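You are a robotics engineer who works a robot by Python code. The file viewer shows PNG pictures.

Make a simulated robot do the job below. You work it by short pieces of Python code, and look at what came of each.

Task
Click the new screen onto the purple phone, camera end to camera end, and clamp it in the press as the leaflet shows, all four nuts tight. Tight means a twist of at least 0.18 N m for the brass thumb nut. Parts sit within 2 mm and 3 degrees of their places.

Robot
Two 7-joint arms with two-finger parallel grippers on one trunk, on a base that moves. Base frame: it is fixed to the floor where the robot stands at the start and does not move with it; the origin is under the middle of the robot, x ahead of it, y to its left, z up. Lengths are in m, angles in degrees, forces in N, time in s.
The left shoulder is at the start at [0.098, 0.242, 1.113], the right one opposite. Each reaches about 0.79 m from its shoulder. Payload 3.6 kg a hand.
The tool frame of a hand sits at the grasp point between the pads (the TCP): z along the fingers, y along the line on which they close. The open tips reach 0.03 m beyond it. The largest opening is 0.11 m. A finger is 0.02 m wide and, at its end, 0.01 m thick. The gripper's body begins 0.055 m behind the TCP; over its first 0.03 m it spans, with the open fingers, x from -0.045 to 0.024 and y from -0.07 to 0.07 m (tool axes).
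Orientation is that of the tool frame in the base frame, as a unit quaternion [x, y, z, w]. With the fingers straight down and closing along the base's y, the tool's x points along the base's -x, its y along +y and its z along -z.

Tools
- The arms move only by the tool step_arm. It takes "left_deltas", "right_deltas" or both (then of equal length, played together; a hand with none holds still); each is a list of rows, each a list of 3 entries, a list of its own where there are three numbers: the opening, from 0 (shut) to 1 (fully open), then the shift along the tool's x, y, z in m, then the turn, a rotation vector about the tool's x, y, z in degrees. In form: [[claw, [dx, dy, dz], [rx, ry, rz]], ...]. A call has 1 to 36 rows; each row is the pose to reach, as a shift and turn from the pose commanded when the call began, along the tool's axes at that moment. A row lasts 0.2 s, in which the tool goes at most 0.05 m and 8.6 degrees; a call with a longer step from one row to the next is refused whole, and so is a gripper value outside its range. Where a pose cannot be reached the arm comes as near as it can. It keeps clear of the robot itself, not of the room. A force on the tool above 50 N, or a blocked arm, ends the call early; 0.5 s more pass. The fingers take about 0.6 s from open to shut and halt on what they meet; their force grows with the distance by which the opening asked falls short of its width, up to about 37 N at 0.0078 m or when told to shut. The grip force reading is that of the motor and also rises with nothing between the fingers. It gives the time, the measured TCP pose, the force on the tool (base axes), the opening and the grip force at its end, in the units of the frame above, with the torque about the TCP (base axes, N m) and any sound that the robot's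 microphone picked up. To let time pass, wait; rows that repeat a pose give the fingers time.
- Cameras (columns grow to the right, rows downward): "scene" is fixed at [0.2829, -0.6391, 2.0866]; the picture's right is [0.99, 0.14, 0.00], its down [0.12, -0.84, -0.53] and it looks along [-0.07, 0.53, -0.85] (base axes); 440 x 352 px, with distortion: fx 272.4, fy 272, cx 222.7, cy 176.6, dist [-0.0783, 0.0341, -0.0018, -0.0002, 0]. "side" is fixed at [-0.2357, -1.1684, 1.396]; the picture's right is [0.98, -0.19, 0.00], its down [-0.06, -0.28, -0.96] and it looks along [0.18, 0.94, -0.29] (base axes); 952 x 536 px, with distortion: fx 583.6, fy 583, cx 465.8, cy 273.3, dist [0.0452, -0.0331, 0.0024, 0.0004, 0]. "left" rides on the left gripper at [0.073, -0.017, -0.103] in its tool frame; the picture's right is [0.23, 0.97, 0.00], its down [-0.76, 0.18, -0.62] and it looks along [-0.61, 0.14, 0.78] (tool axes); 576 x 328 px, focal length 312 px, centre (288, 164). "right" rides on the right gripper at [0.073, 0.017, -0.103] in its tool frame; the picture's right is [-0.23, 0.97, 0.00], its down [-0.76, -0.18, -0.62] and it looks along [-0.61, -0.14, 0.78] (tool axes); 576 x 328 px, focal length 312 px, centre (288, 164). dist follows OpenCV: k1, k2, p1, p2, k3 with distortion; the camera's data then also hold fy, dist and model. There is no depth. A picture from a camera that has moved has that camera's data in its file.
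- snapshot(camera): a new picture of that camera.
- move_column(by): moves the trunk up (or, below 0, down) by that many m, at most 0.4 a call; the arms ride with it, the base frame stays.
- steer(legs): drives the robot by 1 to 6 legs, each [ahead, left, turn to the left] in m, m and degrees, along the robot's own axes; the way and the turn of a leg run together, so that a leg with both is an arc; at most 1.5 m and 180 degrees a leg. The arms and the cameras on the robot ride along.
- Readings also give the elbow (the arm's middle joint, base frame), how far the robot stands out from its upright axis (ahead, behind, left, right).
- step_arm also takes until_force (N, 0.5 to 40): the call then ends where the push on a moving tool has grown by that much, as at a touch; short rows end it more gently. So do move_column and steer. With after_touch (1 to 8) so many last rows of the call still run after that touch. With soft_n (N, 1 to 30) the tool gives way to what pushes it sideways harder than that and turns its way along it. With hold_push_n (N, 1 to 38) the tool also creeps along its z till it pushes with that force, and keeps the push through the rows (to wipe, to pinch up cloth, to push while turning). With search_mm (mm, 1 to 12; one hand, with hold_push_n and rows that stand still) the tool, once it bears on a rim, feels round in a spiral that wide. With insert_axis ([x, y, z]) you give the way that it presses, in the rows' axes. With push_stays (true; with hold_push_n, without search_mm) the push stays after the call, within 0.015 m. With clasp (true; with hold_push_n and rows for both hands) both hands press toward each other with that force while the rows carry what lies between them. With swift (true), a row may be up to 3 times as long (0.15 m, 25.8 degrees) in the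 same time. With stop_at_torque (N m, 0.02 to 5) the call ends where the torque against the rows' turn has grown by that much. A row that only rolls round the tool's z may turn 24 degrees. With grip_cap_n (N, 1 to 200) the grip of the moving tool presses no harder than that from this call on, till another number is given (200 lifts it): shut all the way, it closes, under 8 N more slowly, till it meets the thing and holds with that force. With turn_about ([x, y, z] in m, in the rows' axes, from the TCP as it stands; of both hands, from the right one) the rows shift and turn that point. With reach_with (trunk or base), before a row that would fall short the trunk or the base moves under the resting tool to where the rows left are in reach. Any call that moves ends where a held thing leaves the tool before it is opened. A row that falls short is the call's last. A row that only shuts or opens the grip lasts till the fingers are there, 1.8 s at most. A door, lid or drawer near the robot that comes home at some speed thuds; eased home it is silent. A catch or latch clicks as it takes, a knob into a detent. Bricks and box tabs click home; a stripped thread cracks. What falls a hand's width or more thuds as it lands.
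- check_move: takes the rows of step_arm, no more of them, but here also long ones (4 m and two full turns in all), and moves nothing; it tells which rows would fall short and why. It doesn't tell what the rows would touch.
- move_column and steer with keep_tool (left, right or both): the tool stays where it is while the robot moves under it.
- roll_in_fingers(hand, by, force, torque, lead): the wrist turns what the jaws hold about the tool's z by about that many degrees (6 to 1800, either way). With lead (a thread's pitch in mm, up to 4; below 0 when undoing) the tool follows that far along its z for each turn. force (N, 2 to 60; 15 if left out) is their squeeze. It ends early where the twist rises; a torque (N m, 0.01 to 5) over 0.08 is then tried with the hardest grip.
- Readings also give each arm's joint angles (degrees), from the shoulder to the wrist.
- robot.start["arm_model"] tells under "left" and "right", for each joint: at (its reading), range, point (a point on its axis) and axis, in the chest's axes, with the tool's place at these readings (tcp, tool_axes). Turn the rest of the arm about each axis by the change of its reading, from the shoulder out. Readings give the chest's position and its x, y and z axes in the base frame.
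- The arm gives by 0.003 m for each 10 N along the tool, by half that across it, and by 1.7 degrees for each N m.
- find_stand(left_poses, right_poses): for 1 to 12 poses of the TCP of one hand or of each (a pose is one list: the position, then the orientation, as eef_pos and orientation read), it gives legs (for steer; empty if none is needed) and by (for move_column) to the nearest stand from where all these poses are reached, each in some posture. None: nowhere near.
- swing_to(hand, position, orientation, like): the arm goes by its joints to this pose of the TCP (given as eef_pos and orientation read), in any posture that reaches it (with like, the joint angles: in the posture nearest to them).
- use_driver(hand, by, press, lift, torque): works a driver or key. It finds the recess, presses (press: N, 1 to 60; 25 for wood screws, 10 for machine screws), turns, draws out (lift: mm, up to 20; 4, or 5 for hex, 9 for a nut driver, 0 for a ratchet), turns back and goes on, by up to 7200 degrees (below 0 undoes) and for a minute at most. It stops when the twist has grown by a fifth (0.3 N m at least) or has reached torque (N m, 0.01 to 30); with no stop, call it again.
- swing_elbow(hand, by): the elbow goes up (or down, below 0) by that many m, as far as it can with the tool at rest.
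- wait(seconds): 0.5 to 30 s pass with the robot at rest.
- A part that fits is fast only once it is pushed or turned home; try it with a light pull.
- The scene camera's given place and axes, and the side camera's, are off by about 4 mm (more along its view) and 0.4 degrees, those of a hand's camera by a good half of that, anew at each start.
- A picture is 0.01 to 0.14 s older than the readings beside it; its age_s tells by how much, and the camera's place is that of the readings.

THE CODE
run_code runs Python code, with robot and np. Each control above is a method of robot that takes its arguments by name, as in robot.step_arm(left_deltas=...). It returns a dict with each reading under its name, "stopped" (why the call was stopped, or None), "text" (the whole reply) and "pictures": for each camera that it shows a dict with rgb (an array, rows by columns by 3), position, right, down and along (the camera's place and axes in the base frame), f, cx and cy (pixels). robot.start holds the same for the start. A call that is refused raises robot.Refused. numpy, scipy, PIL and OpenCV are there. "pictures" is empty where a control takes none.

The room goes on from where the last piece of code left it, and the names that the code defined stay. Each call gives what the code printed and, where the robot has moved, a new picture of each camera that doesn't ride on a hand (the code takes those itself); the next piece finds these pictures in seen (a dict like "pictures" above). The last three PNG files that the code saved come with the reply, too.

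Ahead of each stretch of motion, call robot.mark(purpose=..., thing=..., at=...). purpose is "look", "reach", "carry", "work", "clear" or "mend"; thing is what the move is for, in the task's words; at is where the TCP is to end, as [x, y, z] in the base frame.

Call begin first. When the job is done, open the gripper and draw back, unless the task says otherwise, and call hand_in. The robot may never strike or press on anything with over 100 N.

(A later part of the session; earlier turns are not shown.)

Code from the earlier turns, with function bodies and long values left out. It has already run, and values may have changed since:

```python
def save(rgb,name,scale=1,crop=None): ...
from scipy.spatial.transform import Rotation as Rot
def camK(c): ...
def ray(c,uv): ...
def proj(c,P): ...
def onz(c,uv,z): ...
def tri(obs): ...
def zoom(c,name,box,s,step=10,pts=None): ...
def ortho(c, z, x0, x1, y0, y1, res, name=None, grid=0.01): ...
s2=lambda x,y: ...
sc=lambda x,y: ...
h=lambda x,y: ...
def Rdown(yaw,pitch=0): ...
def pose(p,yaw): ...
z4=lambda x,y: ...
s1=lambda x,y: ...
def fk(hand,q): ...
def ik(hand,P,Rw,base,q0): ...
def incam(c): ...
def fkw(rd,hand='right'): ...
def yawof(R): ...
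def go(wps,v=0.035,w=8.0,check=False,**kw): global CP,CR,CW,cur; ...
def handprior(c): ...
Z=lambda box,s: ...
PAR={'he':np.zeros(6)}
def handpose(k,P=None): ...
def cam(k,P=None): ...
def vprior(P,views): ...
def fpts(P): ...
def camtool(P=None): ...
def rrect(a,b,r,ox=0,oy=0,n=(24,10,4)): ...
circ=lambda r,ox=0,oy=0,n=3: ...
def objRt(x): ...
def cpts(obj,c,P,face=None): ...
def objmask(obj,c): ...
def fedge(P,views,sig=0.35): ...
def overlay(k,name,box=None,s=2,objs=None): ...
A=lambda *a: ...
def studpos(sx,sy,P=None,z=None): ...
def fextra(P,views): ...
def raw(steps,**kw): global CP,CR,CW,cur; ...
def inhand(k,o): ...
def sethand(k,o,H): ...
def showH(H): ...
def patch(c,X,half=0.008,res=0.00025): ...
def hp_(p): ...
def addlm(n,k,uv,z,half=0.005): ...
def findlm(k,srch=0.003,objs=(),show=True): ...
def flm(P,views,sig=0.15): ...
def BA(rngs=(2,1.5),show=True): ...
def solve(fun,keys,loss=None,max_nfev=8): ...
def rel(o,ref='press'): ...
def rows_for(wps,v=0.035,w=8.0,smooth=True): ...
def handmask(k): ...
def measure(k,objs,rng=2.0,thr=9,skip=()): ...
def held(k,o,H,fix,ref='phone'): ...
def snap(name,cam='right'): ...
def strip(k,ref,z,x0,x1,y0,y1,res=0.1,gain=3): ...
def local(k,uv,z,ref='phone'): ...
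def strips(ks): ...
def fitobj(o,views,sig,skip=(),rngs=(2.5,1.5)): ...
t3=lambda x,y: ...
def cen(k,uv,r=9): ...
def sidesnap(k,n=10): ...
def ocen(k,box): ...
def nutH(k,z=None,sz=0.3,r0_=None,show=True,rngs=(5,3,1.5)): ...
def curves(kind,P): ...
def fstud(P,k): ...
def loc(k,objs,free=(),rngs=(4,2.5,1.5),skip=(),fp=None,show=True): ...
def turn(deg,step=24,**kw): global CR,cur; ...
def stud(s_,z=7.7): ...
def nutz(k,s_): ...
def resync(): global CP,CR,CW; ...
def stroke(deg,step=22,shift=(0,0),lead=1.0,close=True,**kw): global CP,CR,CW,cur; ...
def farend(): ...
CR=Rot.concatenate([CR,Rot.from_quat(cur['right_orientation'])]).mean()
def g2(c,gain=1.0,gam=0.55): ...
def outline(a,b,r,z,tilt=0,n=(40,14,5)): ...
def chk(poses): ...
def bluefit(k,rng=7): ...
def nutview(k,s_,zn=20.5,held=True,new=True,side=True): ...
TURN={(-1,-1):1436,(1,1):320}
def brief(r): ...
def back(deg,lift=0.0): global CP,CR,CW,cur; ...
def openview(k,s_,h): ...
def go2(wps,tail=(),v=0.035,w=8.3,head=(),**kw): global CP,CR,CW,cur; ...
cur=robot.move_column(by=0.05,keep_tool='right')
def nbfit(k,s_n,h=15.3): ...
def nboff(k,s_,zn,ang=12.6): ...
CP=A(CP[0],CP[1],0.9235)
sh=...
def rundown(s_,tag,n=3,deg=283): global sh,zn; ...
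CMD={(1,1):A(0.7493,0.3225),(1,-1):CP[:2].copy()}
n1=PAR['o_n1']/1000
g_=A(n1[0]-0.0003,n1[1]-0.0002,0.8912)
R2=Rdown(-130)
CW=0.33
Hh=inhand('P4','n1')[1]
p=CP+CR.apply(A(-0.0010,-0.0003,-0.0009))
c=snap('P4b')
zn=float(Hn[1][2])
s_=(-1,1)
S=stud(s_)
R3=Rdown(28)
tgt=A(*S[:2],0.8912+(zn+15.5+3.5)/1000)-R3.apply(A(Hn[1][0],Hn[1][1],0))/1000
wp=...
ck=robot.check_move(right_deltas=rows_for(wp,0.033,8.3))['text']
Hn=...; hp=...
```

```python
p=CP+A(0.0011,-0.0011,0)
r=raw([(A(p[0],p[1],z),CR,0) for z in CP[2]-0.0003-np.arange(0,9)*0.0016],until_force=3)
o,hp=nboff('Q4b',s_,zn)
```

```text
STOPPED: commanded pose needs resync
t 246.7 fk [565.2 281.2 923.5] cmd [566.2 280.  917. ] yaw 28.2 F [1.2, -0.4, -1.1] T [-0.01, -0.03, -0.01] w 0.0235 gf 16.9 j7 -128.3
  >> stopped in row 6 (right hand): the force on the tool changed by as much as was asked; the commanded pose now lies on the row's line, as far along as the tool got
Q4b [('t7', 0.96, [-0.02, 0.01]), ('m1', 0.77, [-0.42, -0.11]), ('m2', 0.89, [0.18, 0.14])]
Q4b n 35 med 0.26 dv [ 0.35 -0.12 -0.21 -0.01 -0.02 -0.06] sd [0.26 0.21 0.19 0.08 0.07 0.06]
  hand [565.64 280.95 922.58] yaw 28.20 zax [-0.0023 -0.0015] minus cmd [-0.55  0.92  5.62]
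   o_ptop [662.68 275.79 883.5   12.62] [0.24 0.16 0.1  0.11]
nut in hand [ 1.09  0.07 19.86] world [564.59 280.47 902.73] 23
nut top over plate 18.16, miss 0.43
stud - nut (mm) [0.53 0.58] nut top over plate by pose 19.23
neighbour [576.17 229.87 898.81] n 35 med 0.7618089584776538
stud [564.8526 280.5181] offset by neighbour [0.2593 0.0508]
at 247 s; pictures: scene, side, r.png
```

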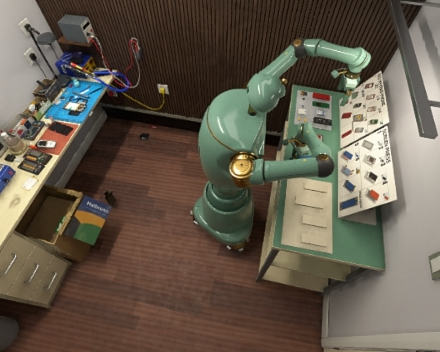

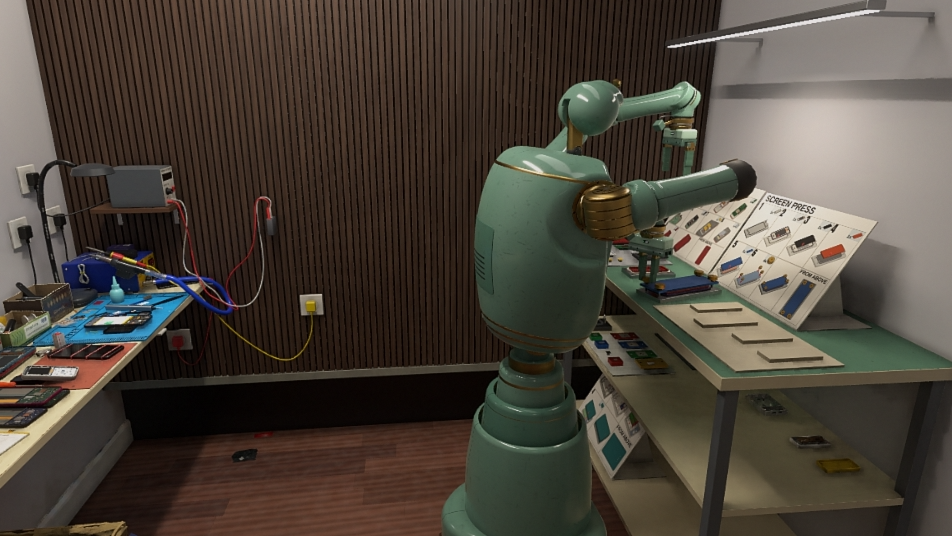

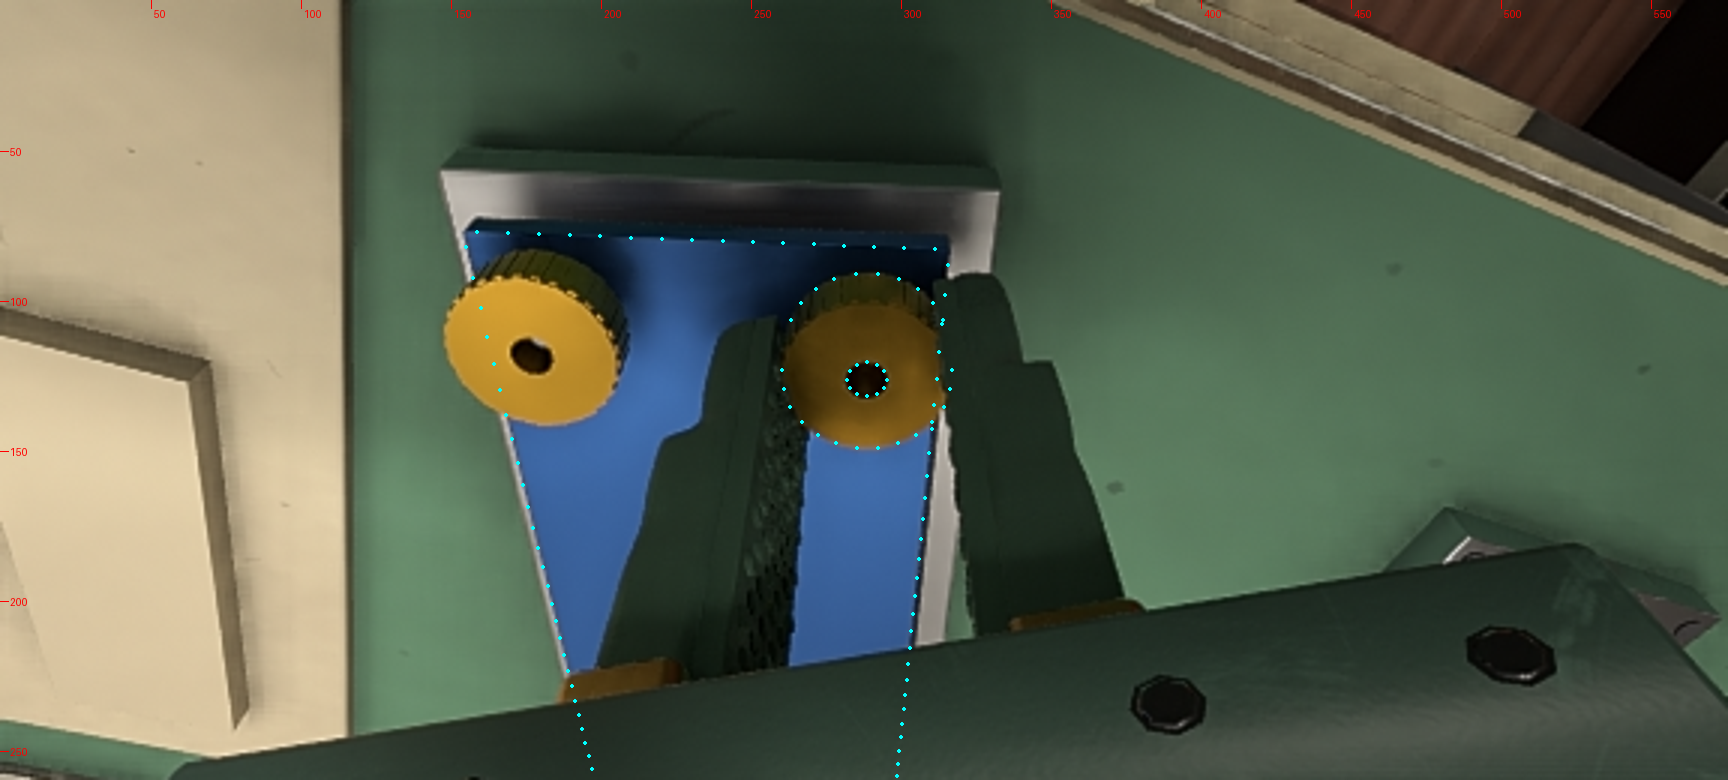

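```python
CP=A(CP[0],CP[1],0.9235)
robot.mark(purpose="work",thing="fourth brass thumb nut (run it down to the plate)",at=[float(CP[0]),float(CP[1]),0.919])
r=stroke(283,step=23.6,close=False,hold_push_n=3);TURN[s_]=283
hp,hR,Hn=nutview('Q4c',s_,zn,side=False)
if not r['stopped']:
    back(307,lift=1.0)
    sh,zn=openview('Q4d',s_,18.3);print(sh,zn)
    if np.linalg.norm(sh)<2.5: rundown(s_,'Q4e',3,307)
farend()
```

```text
t 249.5 fk [563.9 281.  922.5] cmd [566.2 280.  922.7] yaw 105.0 F [-1.7, 0.8, 3.2] T [-0.07, 0.06, 0.04] w 0.0235 gf 17.2 j7 135.8
  turned 283.28571339388986
Q4c [('t3', 0.98, [-0.4, 0.87]), ('t5', 0.98, [0.1, 0.05]), ('t6', 0.97, [1.06, -0.21])]
Q4c n 35 med 0.27 dv [-1.12  0.73  0.2   0.03  0.01  0.14] sd [0.22 0.28 0.21 0.08 0.07 0.07]
  hand [562.93 282.   921.93] yaw 105.13 zax [-0.0021  0.0004] minus cmd [-3.25  1.97 -0.79]
   o_ptop [660.73 275.54 883.48  11.65] [0.22 0.2  0.1  0.11]
nut in hand [ 0.97 -0.01 19.85] world [563.16 281.08 902.08] 24
nut top over plate 16.41, miss 0.17
stud - nut (mm) [0.12 1.36] nut top over plate by pose 18.60
t 253.0 fk [563.6 281.7 922.5] cmd [566.2 280.  923.7] yaw 52.2 F [0.4, 0.0, 0.3] T [0.0, 0.01, 0.01] w 0.0365 gf 0.0 j7 -150.6
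Q4d hand [565.  280.7 921.5] plate [662.79 275.56 883.54  12.92] stud [565.2 280.3] in hand [ 1.05 -0.54 19.65] nut top over plate 17.02, miss 0.27
[ 0.6489 -0.5858] 19.673758774171983
t 257.0 fk [563.5 281.  922.1] cmd [566.2 280.  922.9] yaw 104.8 F [-0.7, -2.2, 0.1] T [-0.02, -0.05, 0.04] w 0.0236 gf 13.6 j7 137.0
  turned 307.41389478914914
t 260.5 fk [564.6 281.2 921.3] cmd [566.2 280.  922.9] yaw 52.4 F [0.5, -0.1, -0.8] T [0.0, 0.0, -0.05] w 0.0365 gf 0.2 j7 -150.9
Q4e0 hand [565.5 279.8 920.1] plate [662.65 275.44 883.56  12.9 ] stud [565.1 280.2] in hand [ 0.68  0.27 19.02] nut top over plate 16.32, miss 0.47
[0.2816 0.2154] 19.043050957824672 {(-1, -1): 1436, (1, 1): 1439, (1, -1): 1439, (-1, 1): 590}
t 264.6 fk [564.6 280.5 919.7] cmd [566.2 280.  922. ] yaw 105.0 F [-2.0, -1.5, 0.8] T [-0.1, 0.07, 0.01] w 0.0234 gf 12.3 j7 137.3
  turned 307.40751221347034
t 268.1 fk [564.  282.1 919.7] cmd [566.2 280.  922. ] yaw 52.6 F [0.3, 0.3, 0.2] T [-0.02, -0.02, 0.04] w 0.0366 gf 0.0 j7 -150.7
Q4e1 hand [564.8 280.8 920.1] plate [662.64 275.59 883.54  12.77] stud [565.1 280.6] in hand [ 0.91 -0.53 19.91] nut top over plate 15.40, miss 0.43
[ 0.5114 -0.5829] 19.92883314898519 {(-1, -1): 1436, (1, 1): 1439, (1, -1): 1439, (-1, 1): 897}
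t 272.1 fk [564.4 280.1 918.9] cmd [566.2 280.  921.2] yaw 105.0 F [0.4, -2.3, 1.7] T [-0.01, -0.07, 0.03] w 0.0236 gf 12.3 j7 138.4
  turned 307.61292087760535
t 275.6 fk [563.8 282.3 919.9] cmd [566.2 280.  921.2] yaw 52.6 F [-0.9, -0.5, -0.1] T [0.01, -0.02, -0.01] w 0.037 gf 0.1 j7 -150.2
Q4e2 hand [565.2 280.4 918.6] plate [662.48 275.61 883.53  12.82] stud [564.9 280.5] in hand [ 1.03  0.2  19.25] nut top over plate 14.53, miss 0.36
[0.6312 0.1454] 19.268140603297443 {(-1, -1): 1436, (1, 1): 1439, (1, -1): 1439, (-1, 1): 1204}
plate rows far, near [281.36 284.49]
at 276 s; pictures: scene, side, r.png, z.png
```

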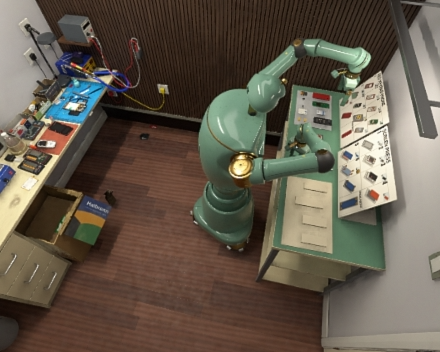

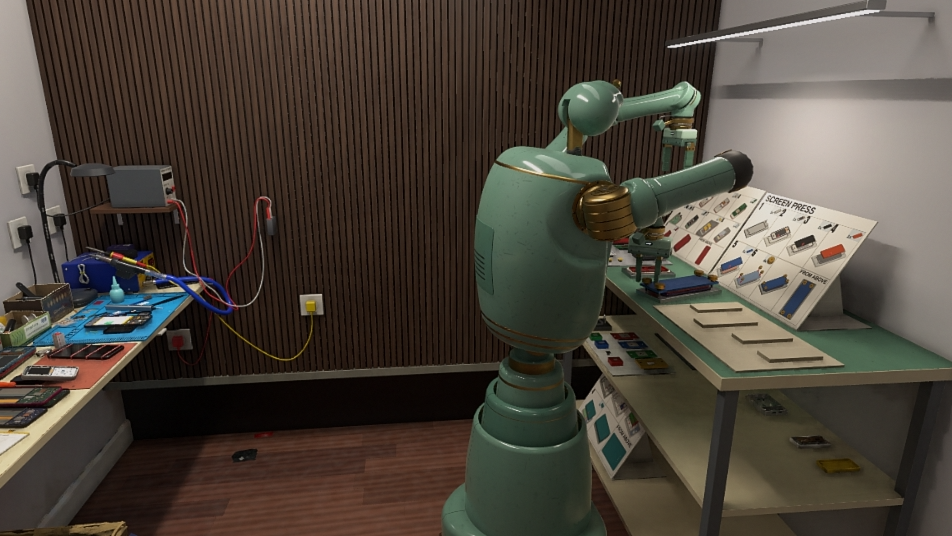

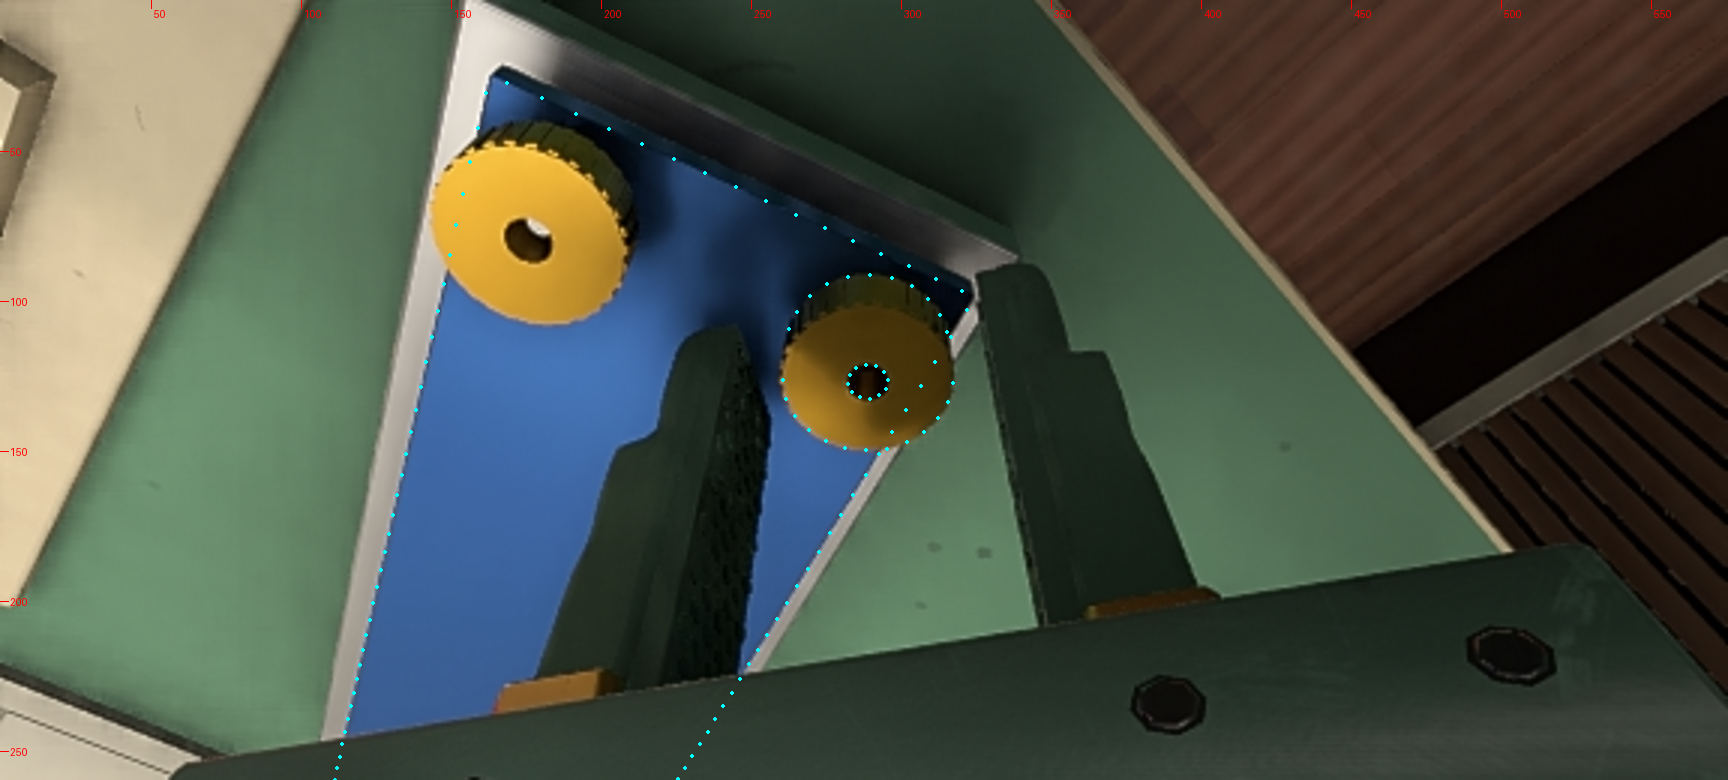

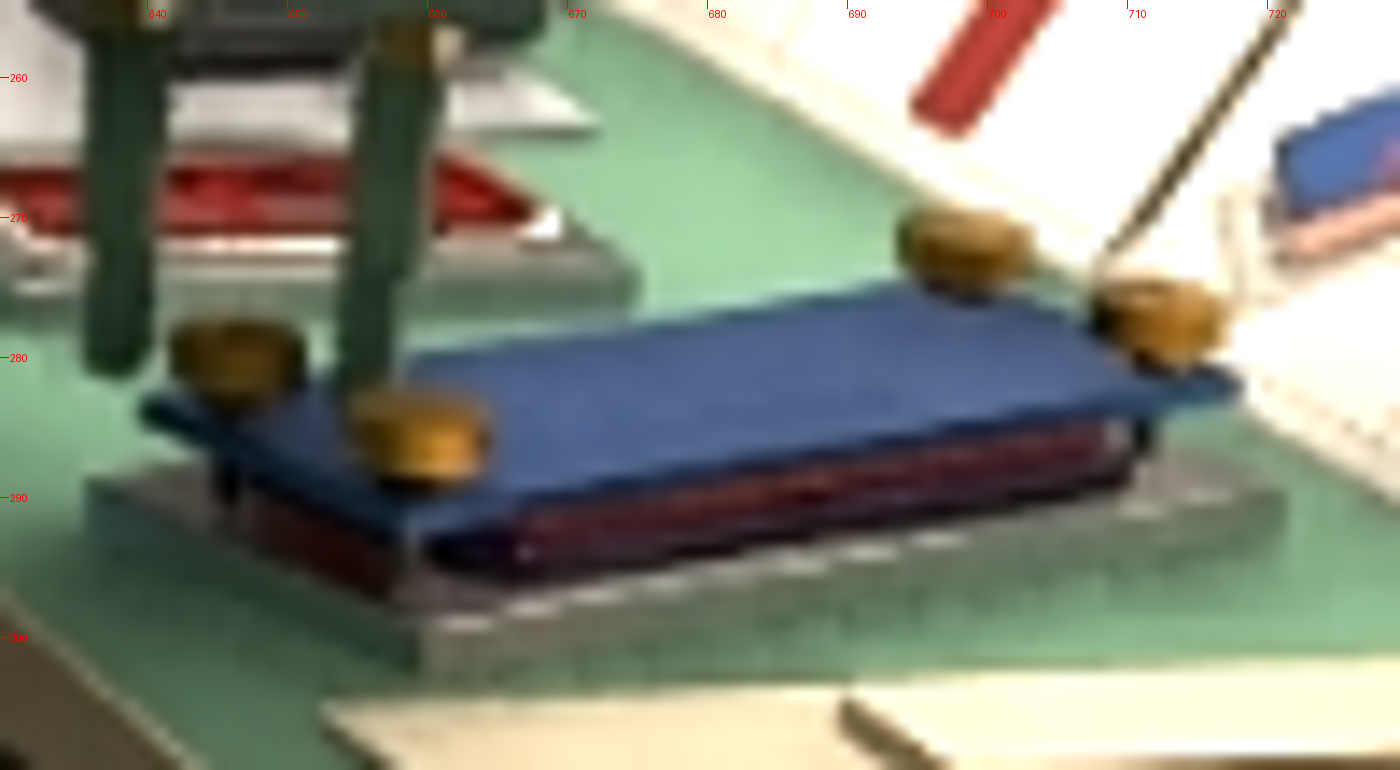

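```python
CMD[(-1,1)]=CP[:2].copy()
def tight(s_,deg,step,tq,cap=30,shift=(0,0),close=True):
    """one stroke that ends at a rise of the twist; keeps the commanded pose in step"""
    global cur,CR,CP,CW
    n=int(np.ceil(abs(deg)/step));sx_,sy_=shift[0]*1e-3,shift[1]*1e-3
    rows=([[CW,[sx_,sy_,0],[0,0,0]]] if any(shift) else [])+([[0,[sx_,sy_,0],[0,0,0]]] if close else [])
    rows+=[[0,[sx_,sy_,1e-3*deg/360*(i+1)/n],[0,0,deg*(i+1)/n]] for i in range(n)]
    y0=yawof(Rot.from_quat(cur['right_orientation']))
    cur=robot.step_arm(right_deltas=rows,grip_cap_n=cap,stop_at_torque=tq);CW=0.0
    d=(y0-yawof(Rot.from_quat(cur['right_orientation']))+5)%360-5
    dd=d if cur['stopped'] else deg
    CP=CP+CR.apply([sx_,sy_,1e-3*dd/360]);CR=CR*Rot.from_rotvec([0,0,dd],degrees=True);TURN[s_]+=round(d);brief(cur);print('  turned %.1f'%d,TURN)
    return cur
r=tight(s_,310,22,0.12,cap=25)
farend()
```

```text
t 280.0 fk [564.2 281.2 917.3] cmd [566.2 280.  920.3] yaw 102.3 F [-1.1, 0.5, -0.2] T [-0.05, -0.04, 0.09] w 0.0233 gf 21.1 j7 140.8
  >> heard: pop
  turned 310.2 {(-1, -1): 1436, (1, 1): 1439, (1, -1): 1439, (-1, 1): 1514}
plate rows far, near [281.52 284.48]
at 280 s; pictures: scene, side, z.png
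```

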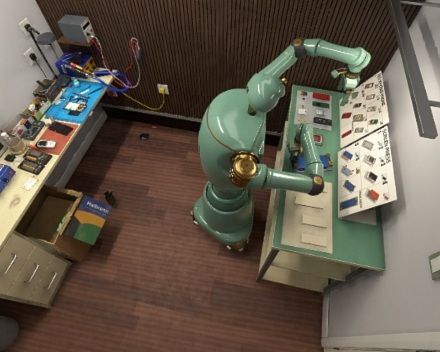

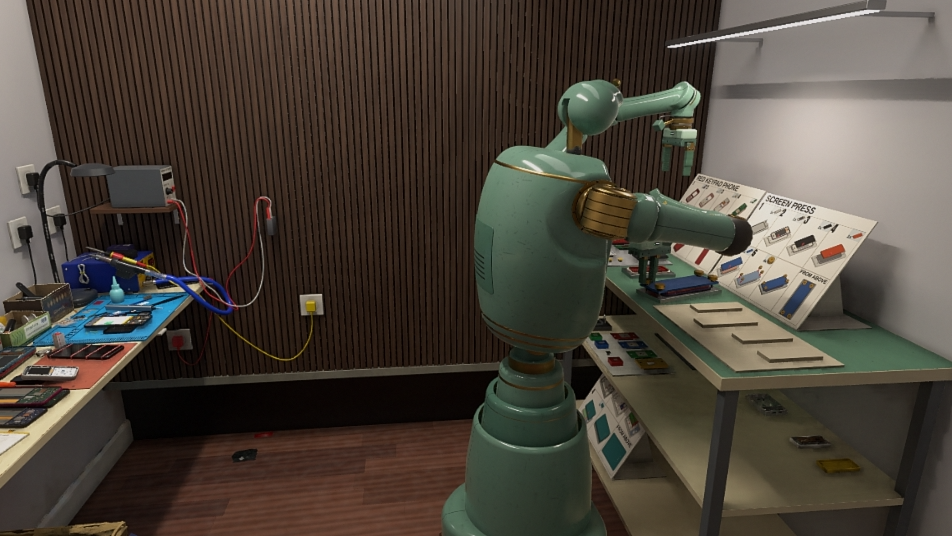

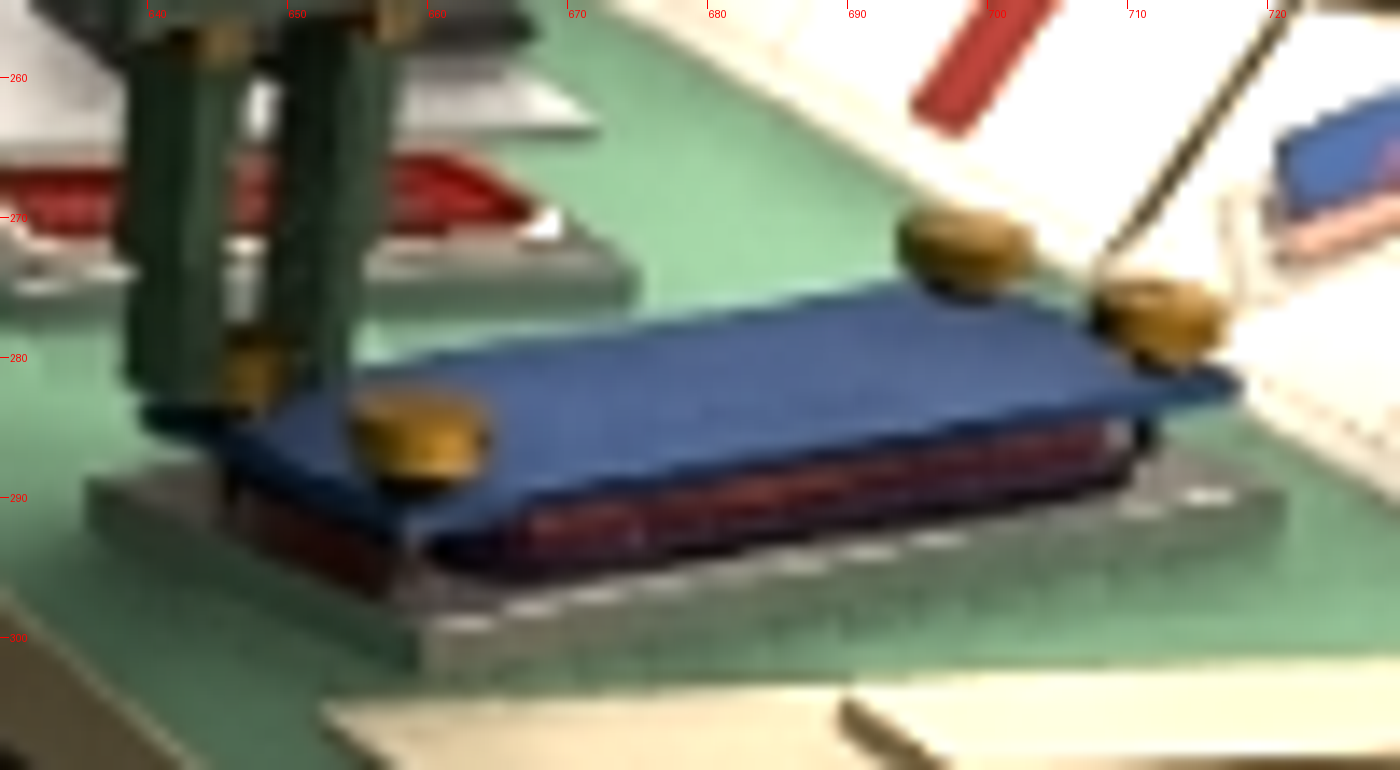

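```python
CMD={(1,-1):A(0.7627,0.2706),(-1,-1):A(0.5771,0.2293),(1,1):A(0.7514,0.3215),(-1,1):A(0.5659,0.2798)}
NAME={(1,-1):'far right',(-1,-1):'near right',(1,1):'far left',(-1,1):'near left'}
def hop(to,unwind,z=0.9205,op=0.35,check=False):
    """let go, rise over the nuts, cross to another nut while the wrist unwinds, and sink round it"""
    global cur,CP,CR,CW
    a=CP.copy();b=A(*CMD[to],z);d=np.linalg.norm((b-a)[:2]);n=max(3,int(np.ceil(d/0.03)))
    u=(1-np.cos(np.pi*np.arange(1,n+1)/n))/2;zt=0.941
    ps=[a+A(0,0,0.007),A(a[0],a[1],zt-0.002)]+[A(*(a[:2]+(b-a)[:2]*x),zt+0.006*np.sin(np.pi*x)*min(1,d/0.15)) for x in u]+[A(b[0],b[1],z+dz) for dz in(0.012,0.004,0)]
    m=len(ps)-2;rows=[[op,[0,0,0],[0,0,0]]]+[[op,CR.inv().apply(p_-a).tolist(),[0,0,-unwind*min(1,(i+1)/m)]] for i,p_ in enumerate(ps)]
    ck=robot.check_move(right_deltas=rows)['text']
    if check or not ck.startswith('every'): print(ck,unwind/m);return False
    robot.mark(purpose="reach",thing="brass thumb nut, "+NAME[to],at=[float(x) for x in b])
    cur=robot.step_arm(right_deltas=rows,**(dict(swift=True) if abs(unwind)/m>8.5 else {}));CP=b;CR=CR*Rot.from_rotvec([0,0,-unwind],degrees=True);CW=op;brief(cur);print('  q',cur['right_joint angles'])
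    return not cur['stopped']
print(cur['right_joint angles'],cur['right_elbow'])
s_=(1,-1)
if hop(s_,220):
    PAR['o_ptop']=A(662.7,275.7,883.5,12.6);sh,zn=openview('T1',s_,15.1);print(sh,zn)
```

```text
[86.9, 1.6, -87.7, 104.7, -141.5, 117.3, 140.8] [0.6005, -0.0066, 1.0872]
t 283.3 fk [758.4 271.8 918.2] cmd [762.7 270.6 920.5] yaw -37.6 F [0.3, 0.5, -0.7] T [0.0, 0.03, -0.03] w 0.0383 gf 0.1 j7 -107.8
  q [104.6, -6.8, -109.4, 57.2, -101.8, 90.7, -107.8]
T1 hand [760.3 272.  918.1] plate [662.96 275.9  883.5   12.7 ] stud [761.7 271.7] in hand [-1.33  0.85 19.48] nut top over plate 15.12, miss 0.19
[-1.7282  0.7981] 19.498722506462876
at 283 s; pictures: scene, side, r.png
```

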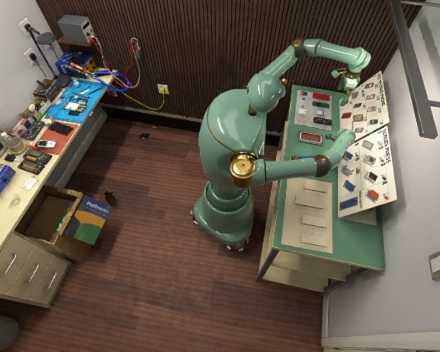

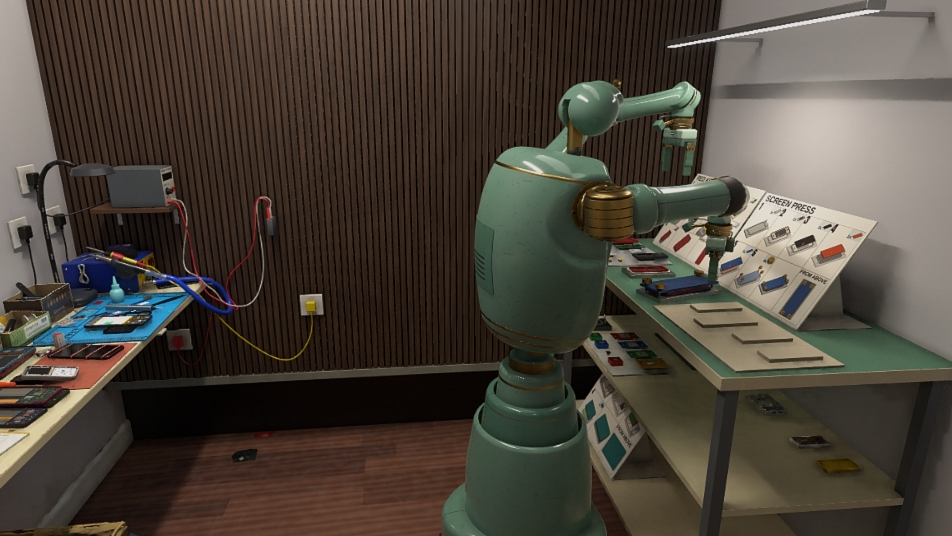

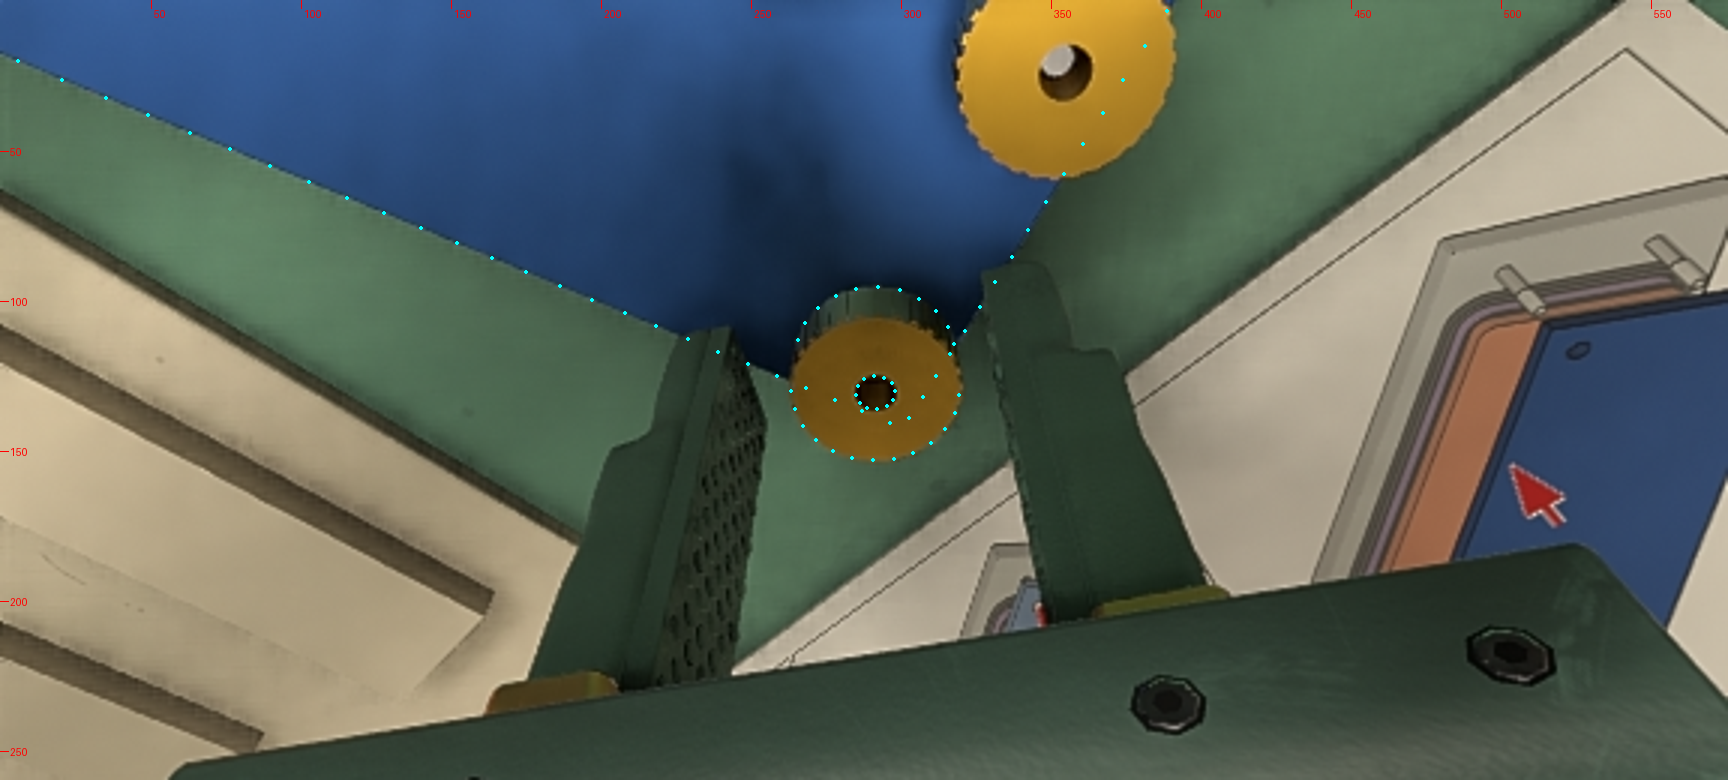

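```python
robot.mark(purpose="work",thing="brass thumb nut, far right (snug it)",at=[float(x) for x in CP])
r=tight(s_,80,10,0.12,cap=30,shift=tuple(sh*0.6))
print(cur['text'])
```

```text
t 287.0 fk [761.  271.2 918.2] cmd [763.8 270.3 920.3] yaw -117.7 F [-3.1, 0.8, 0.2] T [0.02, -0.04, -0.09] w 0.025 gf 28.7 j7 -29.4
  >> heard: snap
  >> stopped in row 10 (right hand): the torque grew by the amount asked; the commanded pose is now the measured one
  turned 80.2 {(-1, -1): 1436, (1, 1): 1439, (1, -1): 1519, (-1, 1): 1514}
t: 287.0
left_eef_pos: [0.7393, 0.4869, 1.1946]
left_orientation: [-0.001, 1.0, 0.0, 0.0]
left_force: [-0.6, -0.9, 0.9]
left_torque: [-0.01, 0.02, 0.01]
left_grip_width: 0.1099
left_grip_force: 0.1
left_joint angles: [140.4, 38.9, -111.9, 78.6, 163.5, -126.1, 81.1]
left_elbow: [0.4931, 0.6319, 1.3168]
right_eef_pos: [0.7621, 0.2725, 0.9178]
right_orientation: [0.856, 0.517, -0.002, 0.0]
right_force: [-3.1, 0.8, 0.2]
right_torque: [0.02, -0.04, -0.09]
right_grip_width: 0.025
right_grip_force: 28.7
right_joint angles: [101.7, -6.4, -104.5, 56.0, -108.6, 94.6, -29.4]
right_elbow: [0.6021, 0.0376, 1.1572]
right joints allow a turn about the tool's z of: [210.0, -140.0]
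trunk travel left (down, up): [-0.273, 0.49]
robot x, y, heading: [0.2149, 0.2166, 0.3]
stands out: [0.625, 0.302, 0.492, 0.301]
chest position: [0.2739, 0.2144, 1.16]
chest axes: [[0.9849, 0.0031, -0.1732], [-0.0032, 1.0, -0.0001], [0.1732, 0.0007, 0.9849]]
heard: snap
stopped in row 10 (right hand): the torque grew by the amount asked; the commanded pose is now the measured one
at 287 s; pictures: scene, side
```

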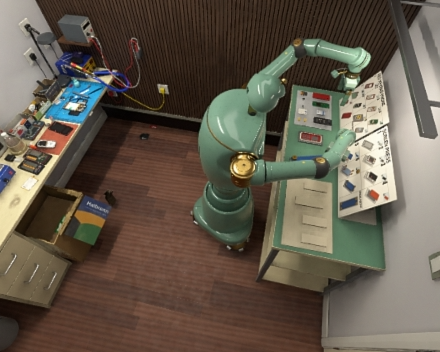

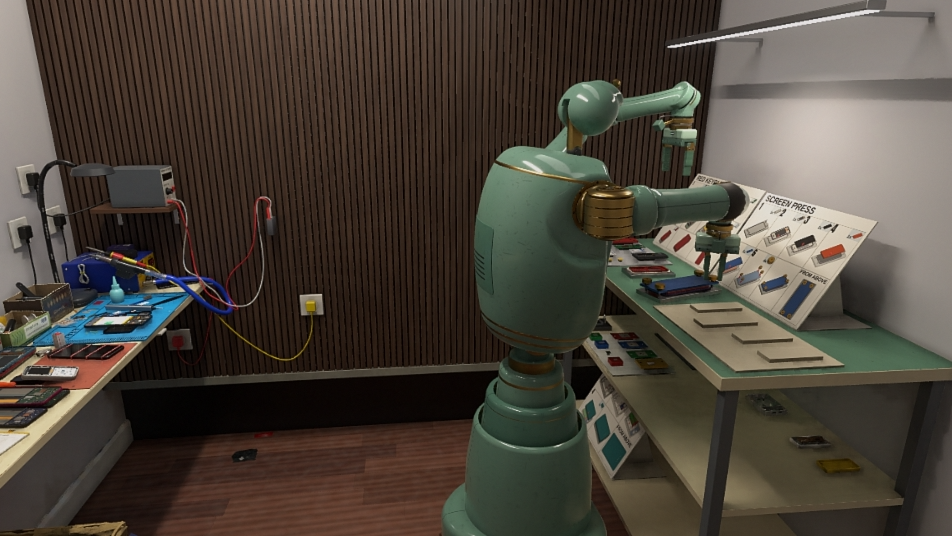

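```python
resync()
CMD={(1,-1):A(0.7614,0.2713),(-1,-1):A(0.5758,0.2299),(1,1):A(0.7500,0.3222),(-1,1):A(0.5646,0.2804)}
def hop(to,unwind,z=0.9195,op=0.35,check=False):
    """let go, rise over the nuts, cross to another nut while the wrist unwinds, and sink round it"""
    global cur,CP,CR,CW
    a=CP.copy();b=A(*CMD[to],z);d=np.linalg.norm((b-a)[:2]);n=max(3,int(np.ceil(d/0.03)))
    u=(1-np.cos(np.pi*np.arange(1,n+1)/n))/2;zt=0.940;y0=yawof(CR)
    ps=[a+A(0,0,0.008),A(a[0],a[1],zt-0.002)]+[A(*(a[:2]+(b-a)[:2]*x),zt+0.006*np.sin(np.pi*x)*min(1,d/0.15)) for x in u]+[A(b[0],b[1],z+dz) for dz in(0.012,0.004,0)]
    m=len(ps)-2;rows=[[op,[0,0,0],[0,0,0]]]
    for i,p_ in enumerate(ps):
        w_=unwind*min(1,(i+1)/m);x=(CR.inv()*Rdown(y0+w_)).as_rotvec(degrees=True);nn=np.linalg.norm(x)
        x=min([x/nn*(nn+360*k) for k in(-1,0,1)],key=lambda y:np.linalg.norm(y-A(0,0,-w_)))
        rows.append([op,CR.inv().apply(p_-a).tolist(),x.tolist()])
    ck=robot.check_move(right_deltas=rows)['text']
    if check or not ck.startswith('every'): print(ck,unwind/m);return False
    robot.mark(purpose="reach",thing="brass thumb nut, "+NAME[to],at=[float(x) for x in b])
    cur=robot.step_arm(right_deltas=rows,**(dict(swift=True) if abs(unwind)/m>8.3 else {}));CP=b;CR=Rdown(y0+unwind);CW=op;brief(cur);print('  q',cur['right_joint angles'])
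    return not cur['stopped']
_tight=tight
def tight(s_,deg,step,tq,**kw):
    r=_tight(s_,deg,step,tq,**kw)
    if r['stopped']: resync()
    return r
s_=(1,1)
if hop(s_,90):
    PAR['o_ptop']=A(662.7,275.7,883.5,12.6);sh,zn=openview('T2',s_,15.1);print(sh,zn)
    if np.linalg.norm(sh)<3:
        robot.mark(purpose="work",thing="brass thumb nut, far left (snug it)",at=[float(x) for x in CP])
        r=tight(s_,90,10,0.12,cap=30,shift=tuple(sh*0.6) if np.linalg.norm(sh)>1.2 else (0,0))
```

```text
t 289.4 fk [748.8 322.3 920. ] cmd [750.  322.2 919.5] yaw -27.7 F [0.1, -0.3, 1.2] T [0.03, 0.0, -0.02] w 0.039 gf 0.1 j7 -119.9
  q [103.0, -16.9, -109.3, 45.5, -101.5, 93.3, -119.9]
T2 hand [750.2 323.8 920.6] plate [663.31 276.47 883.47  12.58] stud [750.7 322.7] in hand [-0.78 -0.46 22.  ] nut top over plate 14.81, miss 0.17
[-1.1812 -0.51  ] 22.024321486851953
t 292.7 fk [749.  321.4 919.5] cmd [750.5 321.6 919.2] yaw -117.6 F [-5.4, -1.9, -0.1] T [-0.08, 0.04, 0.03] w 0.0246 gf 27.7 j7 -30.8
  >> heard: pop
  turned 89.9 {(-1, -1): 1436, (1, 1): 1529, (1, -1): 1519, (-1, 1): 1514}
at 293 s; pictures: scene, side, r.png
```

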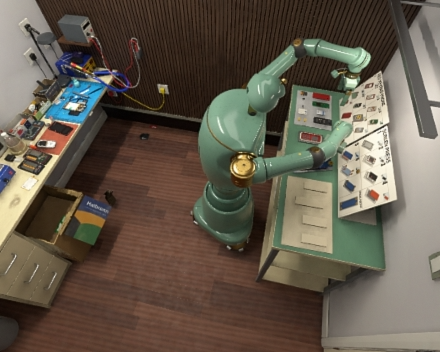

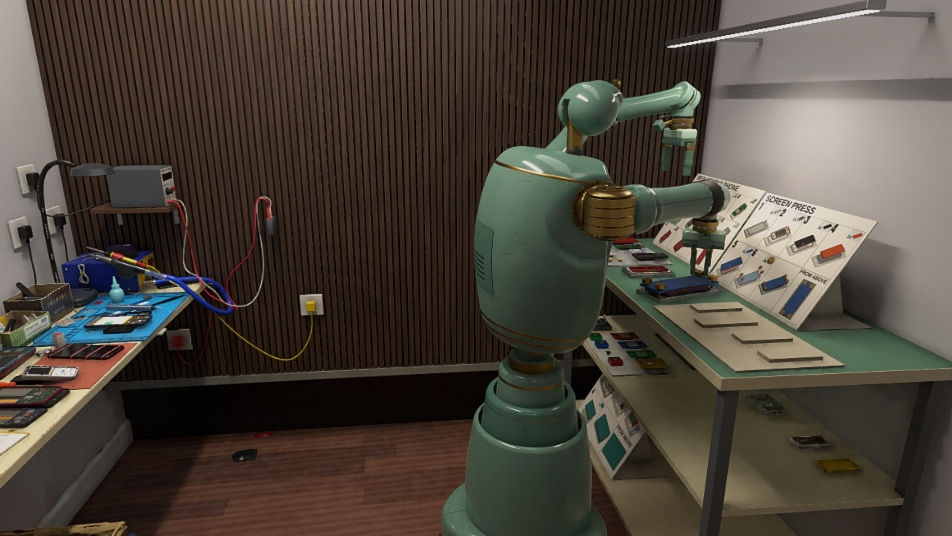

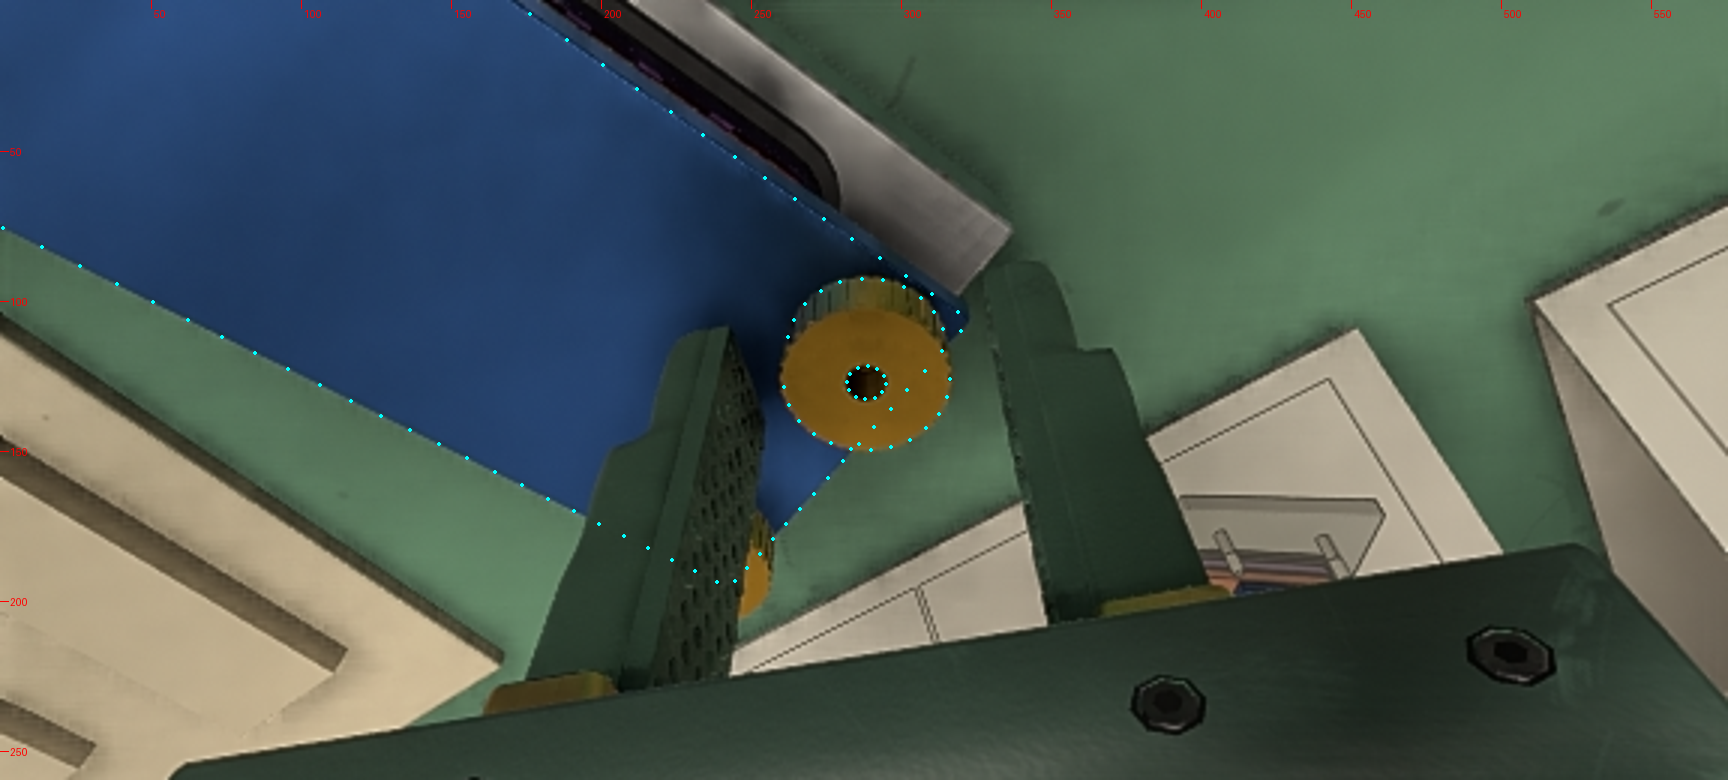

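```python
s_=(-1,-1)
if hop(s_,140,z=0.9185):
    PAR['o_ptop']=A(662.9,275.9,883.5,12.6);sh,zn=openview('T3',s_,15.1);print(sh,zn)
    if np.linalg.norm(sh)<3:
        robot.mark(purpose="work",thing="brass thumb nut, near right (snug it)",at=[float(x) for x in CP])
        r=tight(s_,90,10,0.12,cap=30,shift=tuple(sh*0.6) if np.linalg.norm(sh)>1.2 else (0,0))
```

```text
t 296.5 fk [575.7 229.8 917.9] cmd [575.8 229.9 918.5] yaw 22.7 F [0.0, 1.0, 0.1] T [-0.01, 0.02, 0.0] w 0.0389 gf 0.1 j7 -123.2
  q [113.7, 6.8, -111.9, 112.1, -106.4, 78.2, -123.2]
T3 hand [576.2 230.7 917.8] plate [662.72 274.7  883.62  12.37] stud [576.5 229.7] in hand [ 0.58 -0.69 19.11] nut top over plate 14.35, miss 0.28
[ 0.1773 -0.7415] 19.120056461266948
t 300.0 fk [577.6 229.4 916.2] cmd [575.8 229.9 918.2] yaw -67.4 F [0.3, -1.0, 0.5] T [-0.03, -0.01, -0.06] w 0.0232 gf 24.9 j7 -36.6
  >> heard: snap
  >> stopped in row 10 (right hand): the torque grew by the amount asked; the commanded pose is now the measured one
  turned 90.1 {(-1, -1): 1526, (1, 1): 1529, (1, -1): 1519, (-1, 1): 1514}
at 300 s; pictures: scene, side, r.png
```

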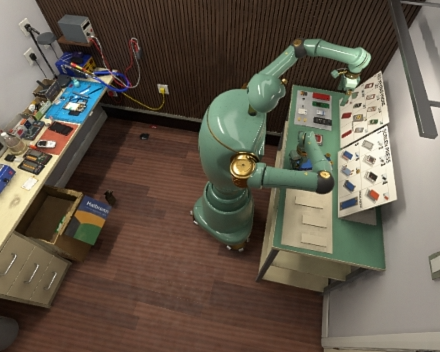

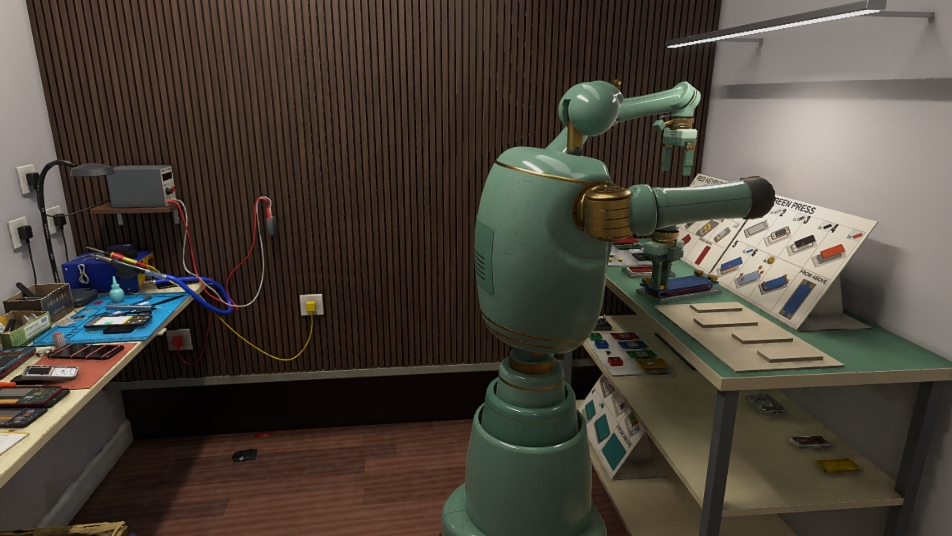

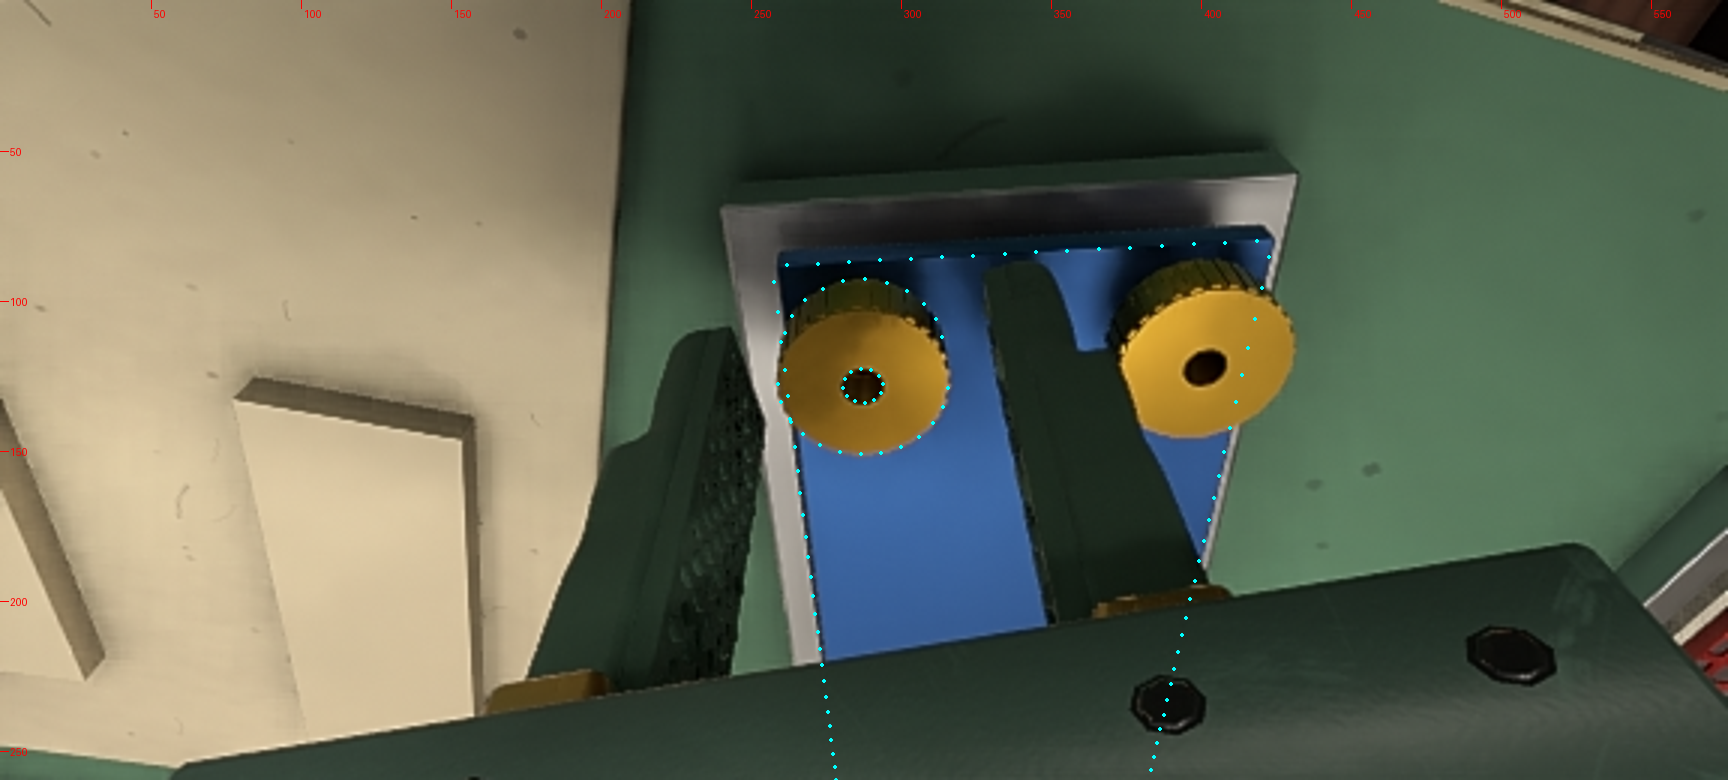

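```python
robot.mark(purpose="work",thing="brass thumb nut, near right (tighten it)",at=[float(x) for x in CP])
r=tight(s_,50,5,0.32,cap=200,close=False)
```

```text
t 304.0 fk [578.1 229.6 916.7] cmd [576.9 229.5 916.2] yaw -101.0 F [1.9, 0.4, 0.3] T [0.02, 0.0, -0.22] w 0.023 gf 36.5 j7 -4.8
  >> stopped in row 8 (right hand): the torque grew by the amount asked; the commanded pose is now the measured one
  turned 33.6 {(-1, -1): 1560, (1, 1): 1529, (1, -1): 1519, (-1, 1): 1514}
at 304 s; pictures: scene, side
```

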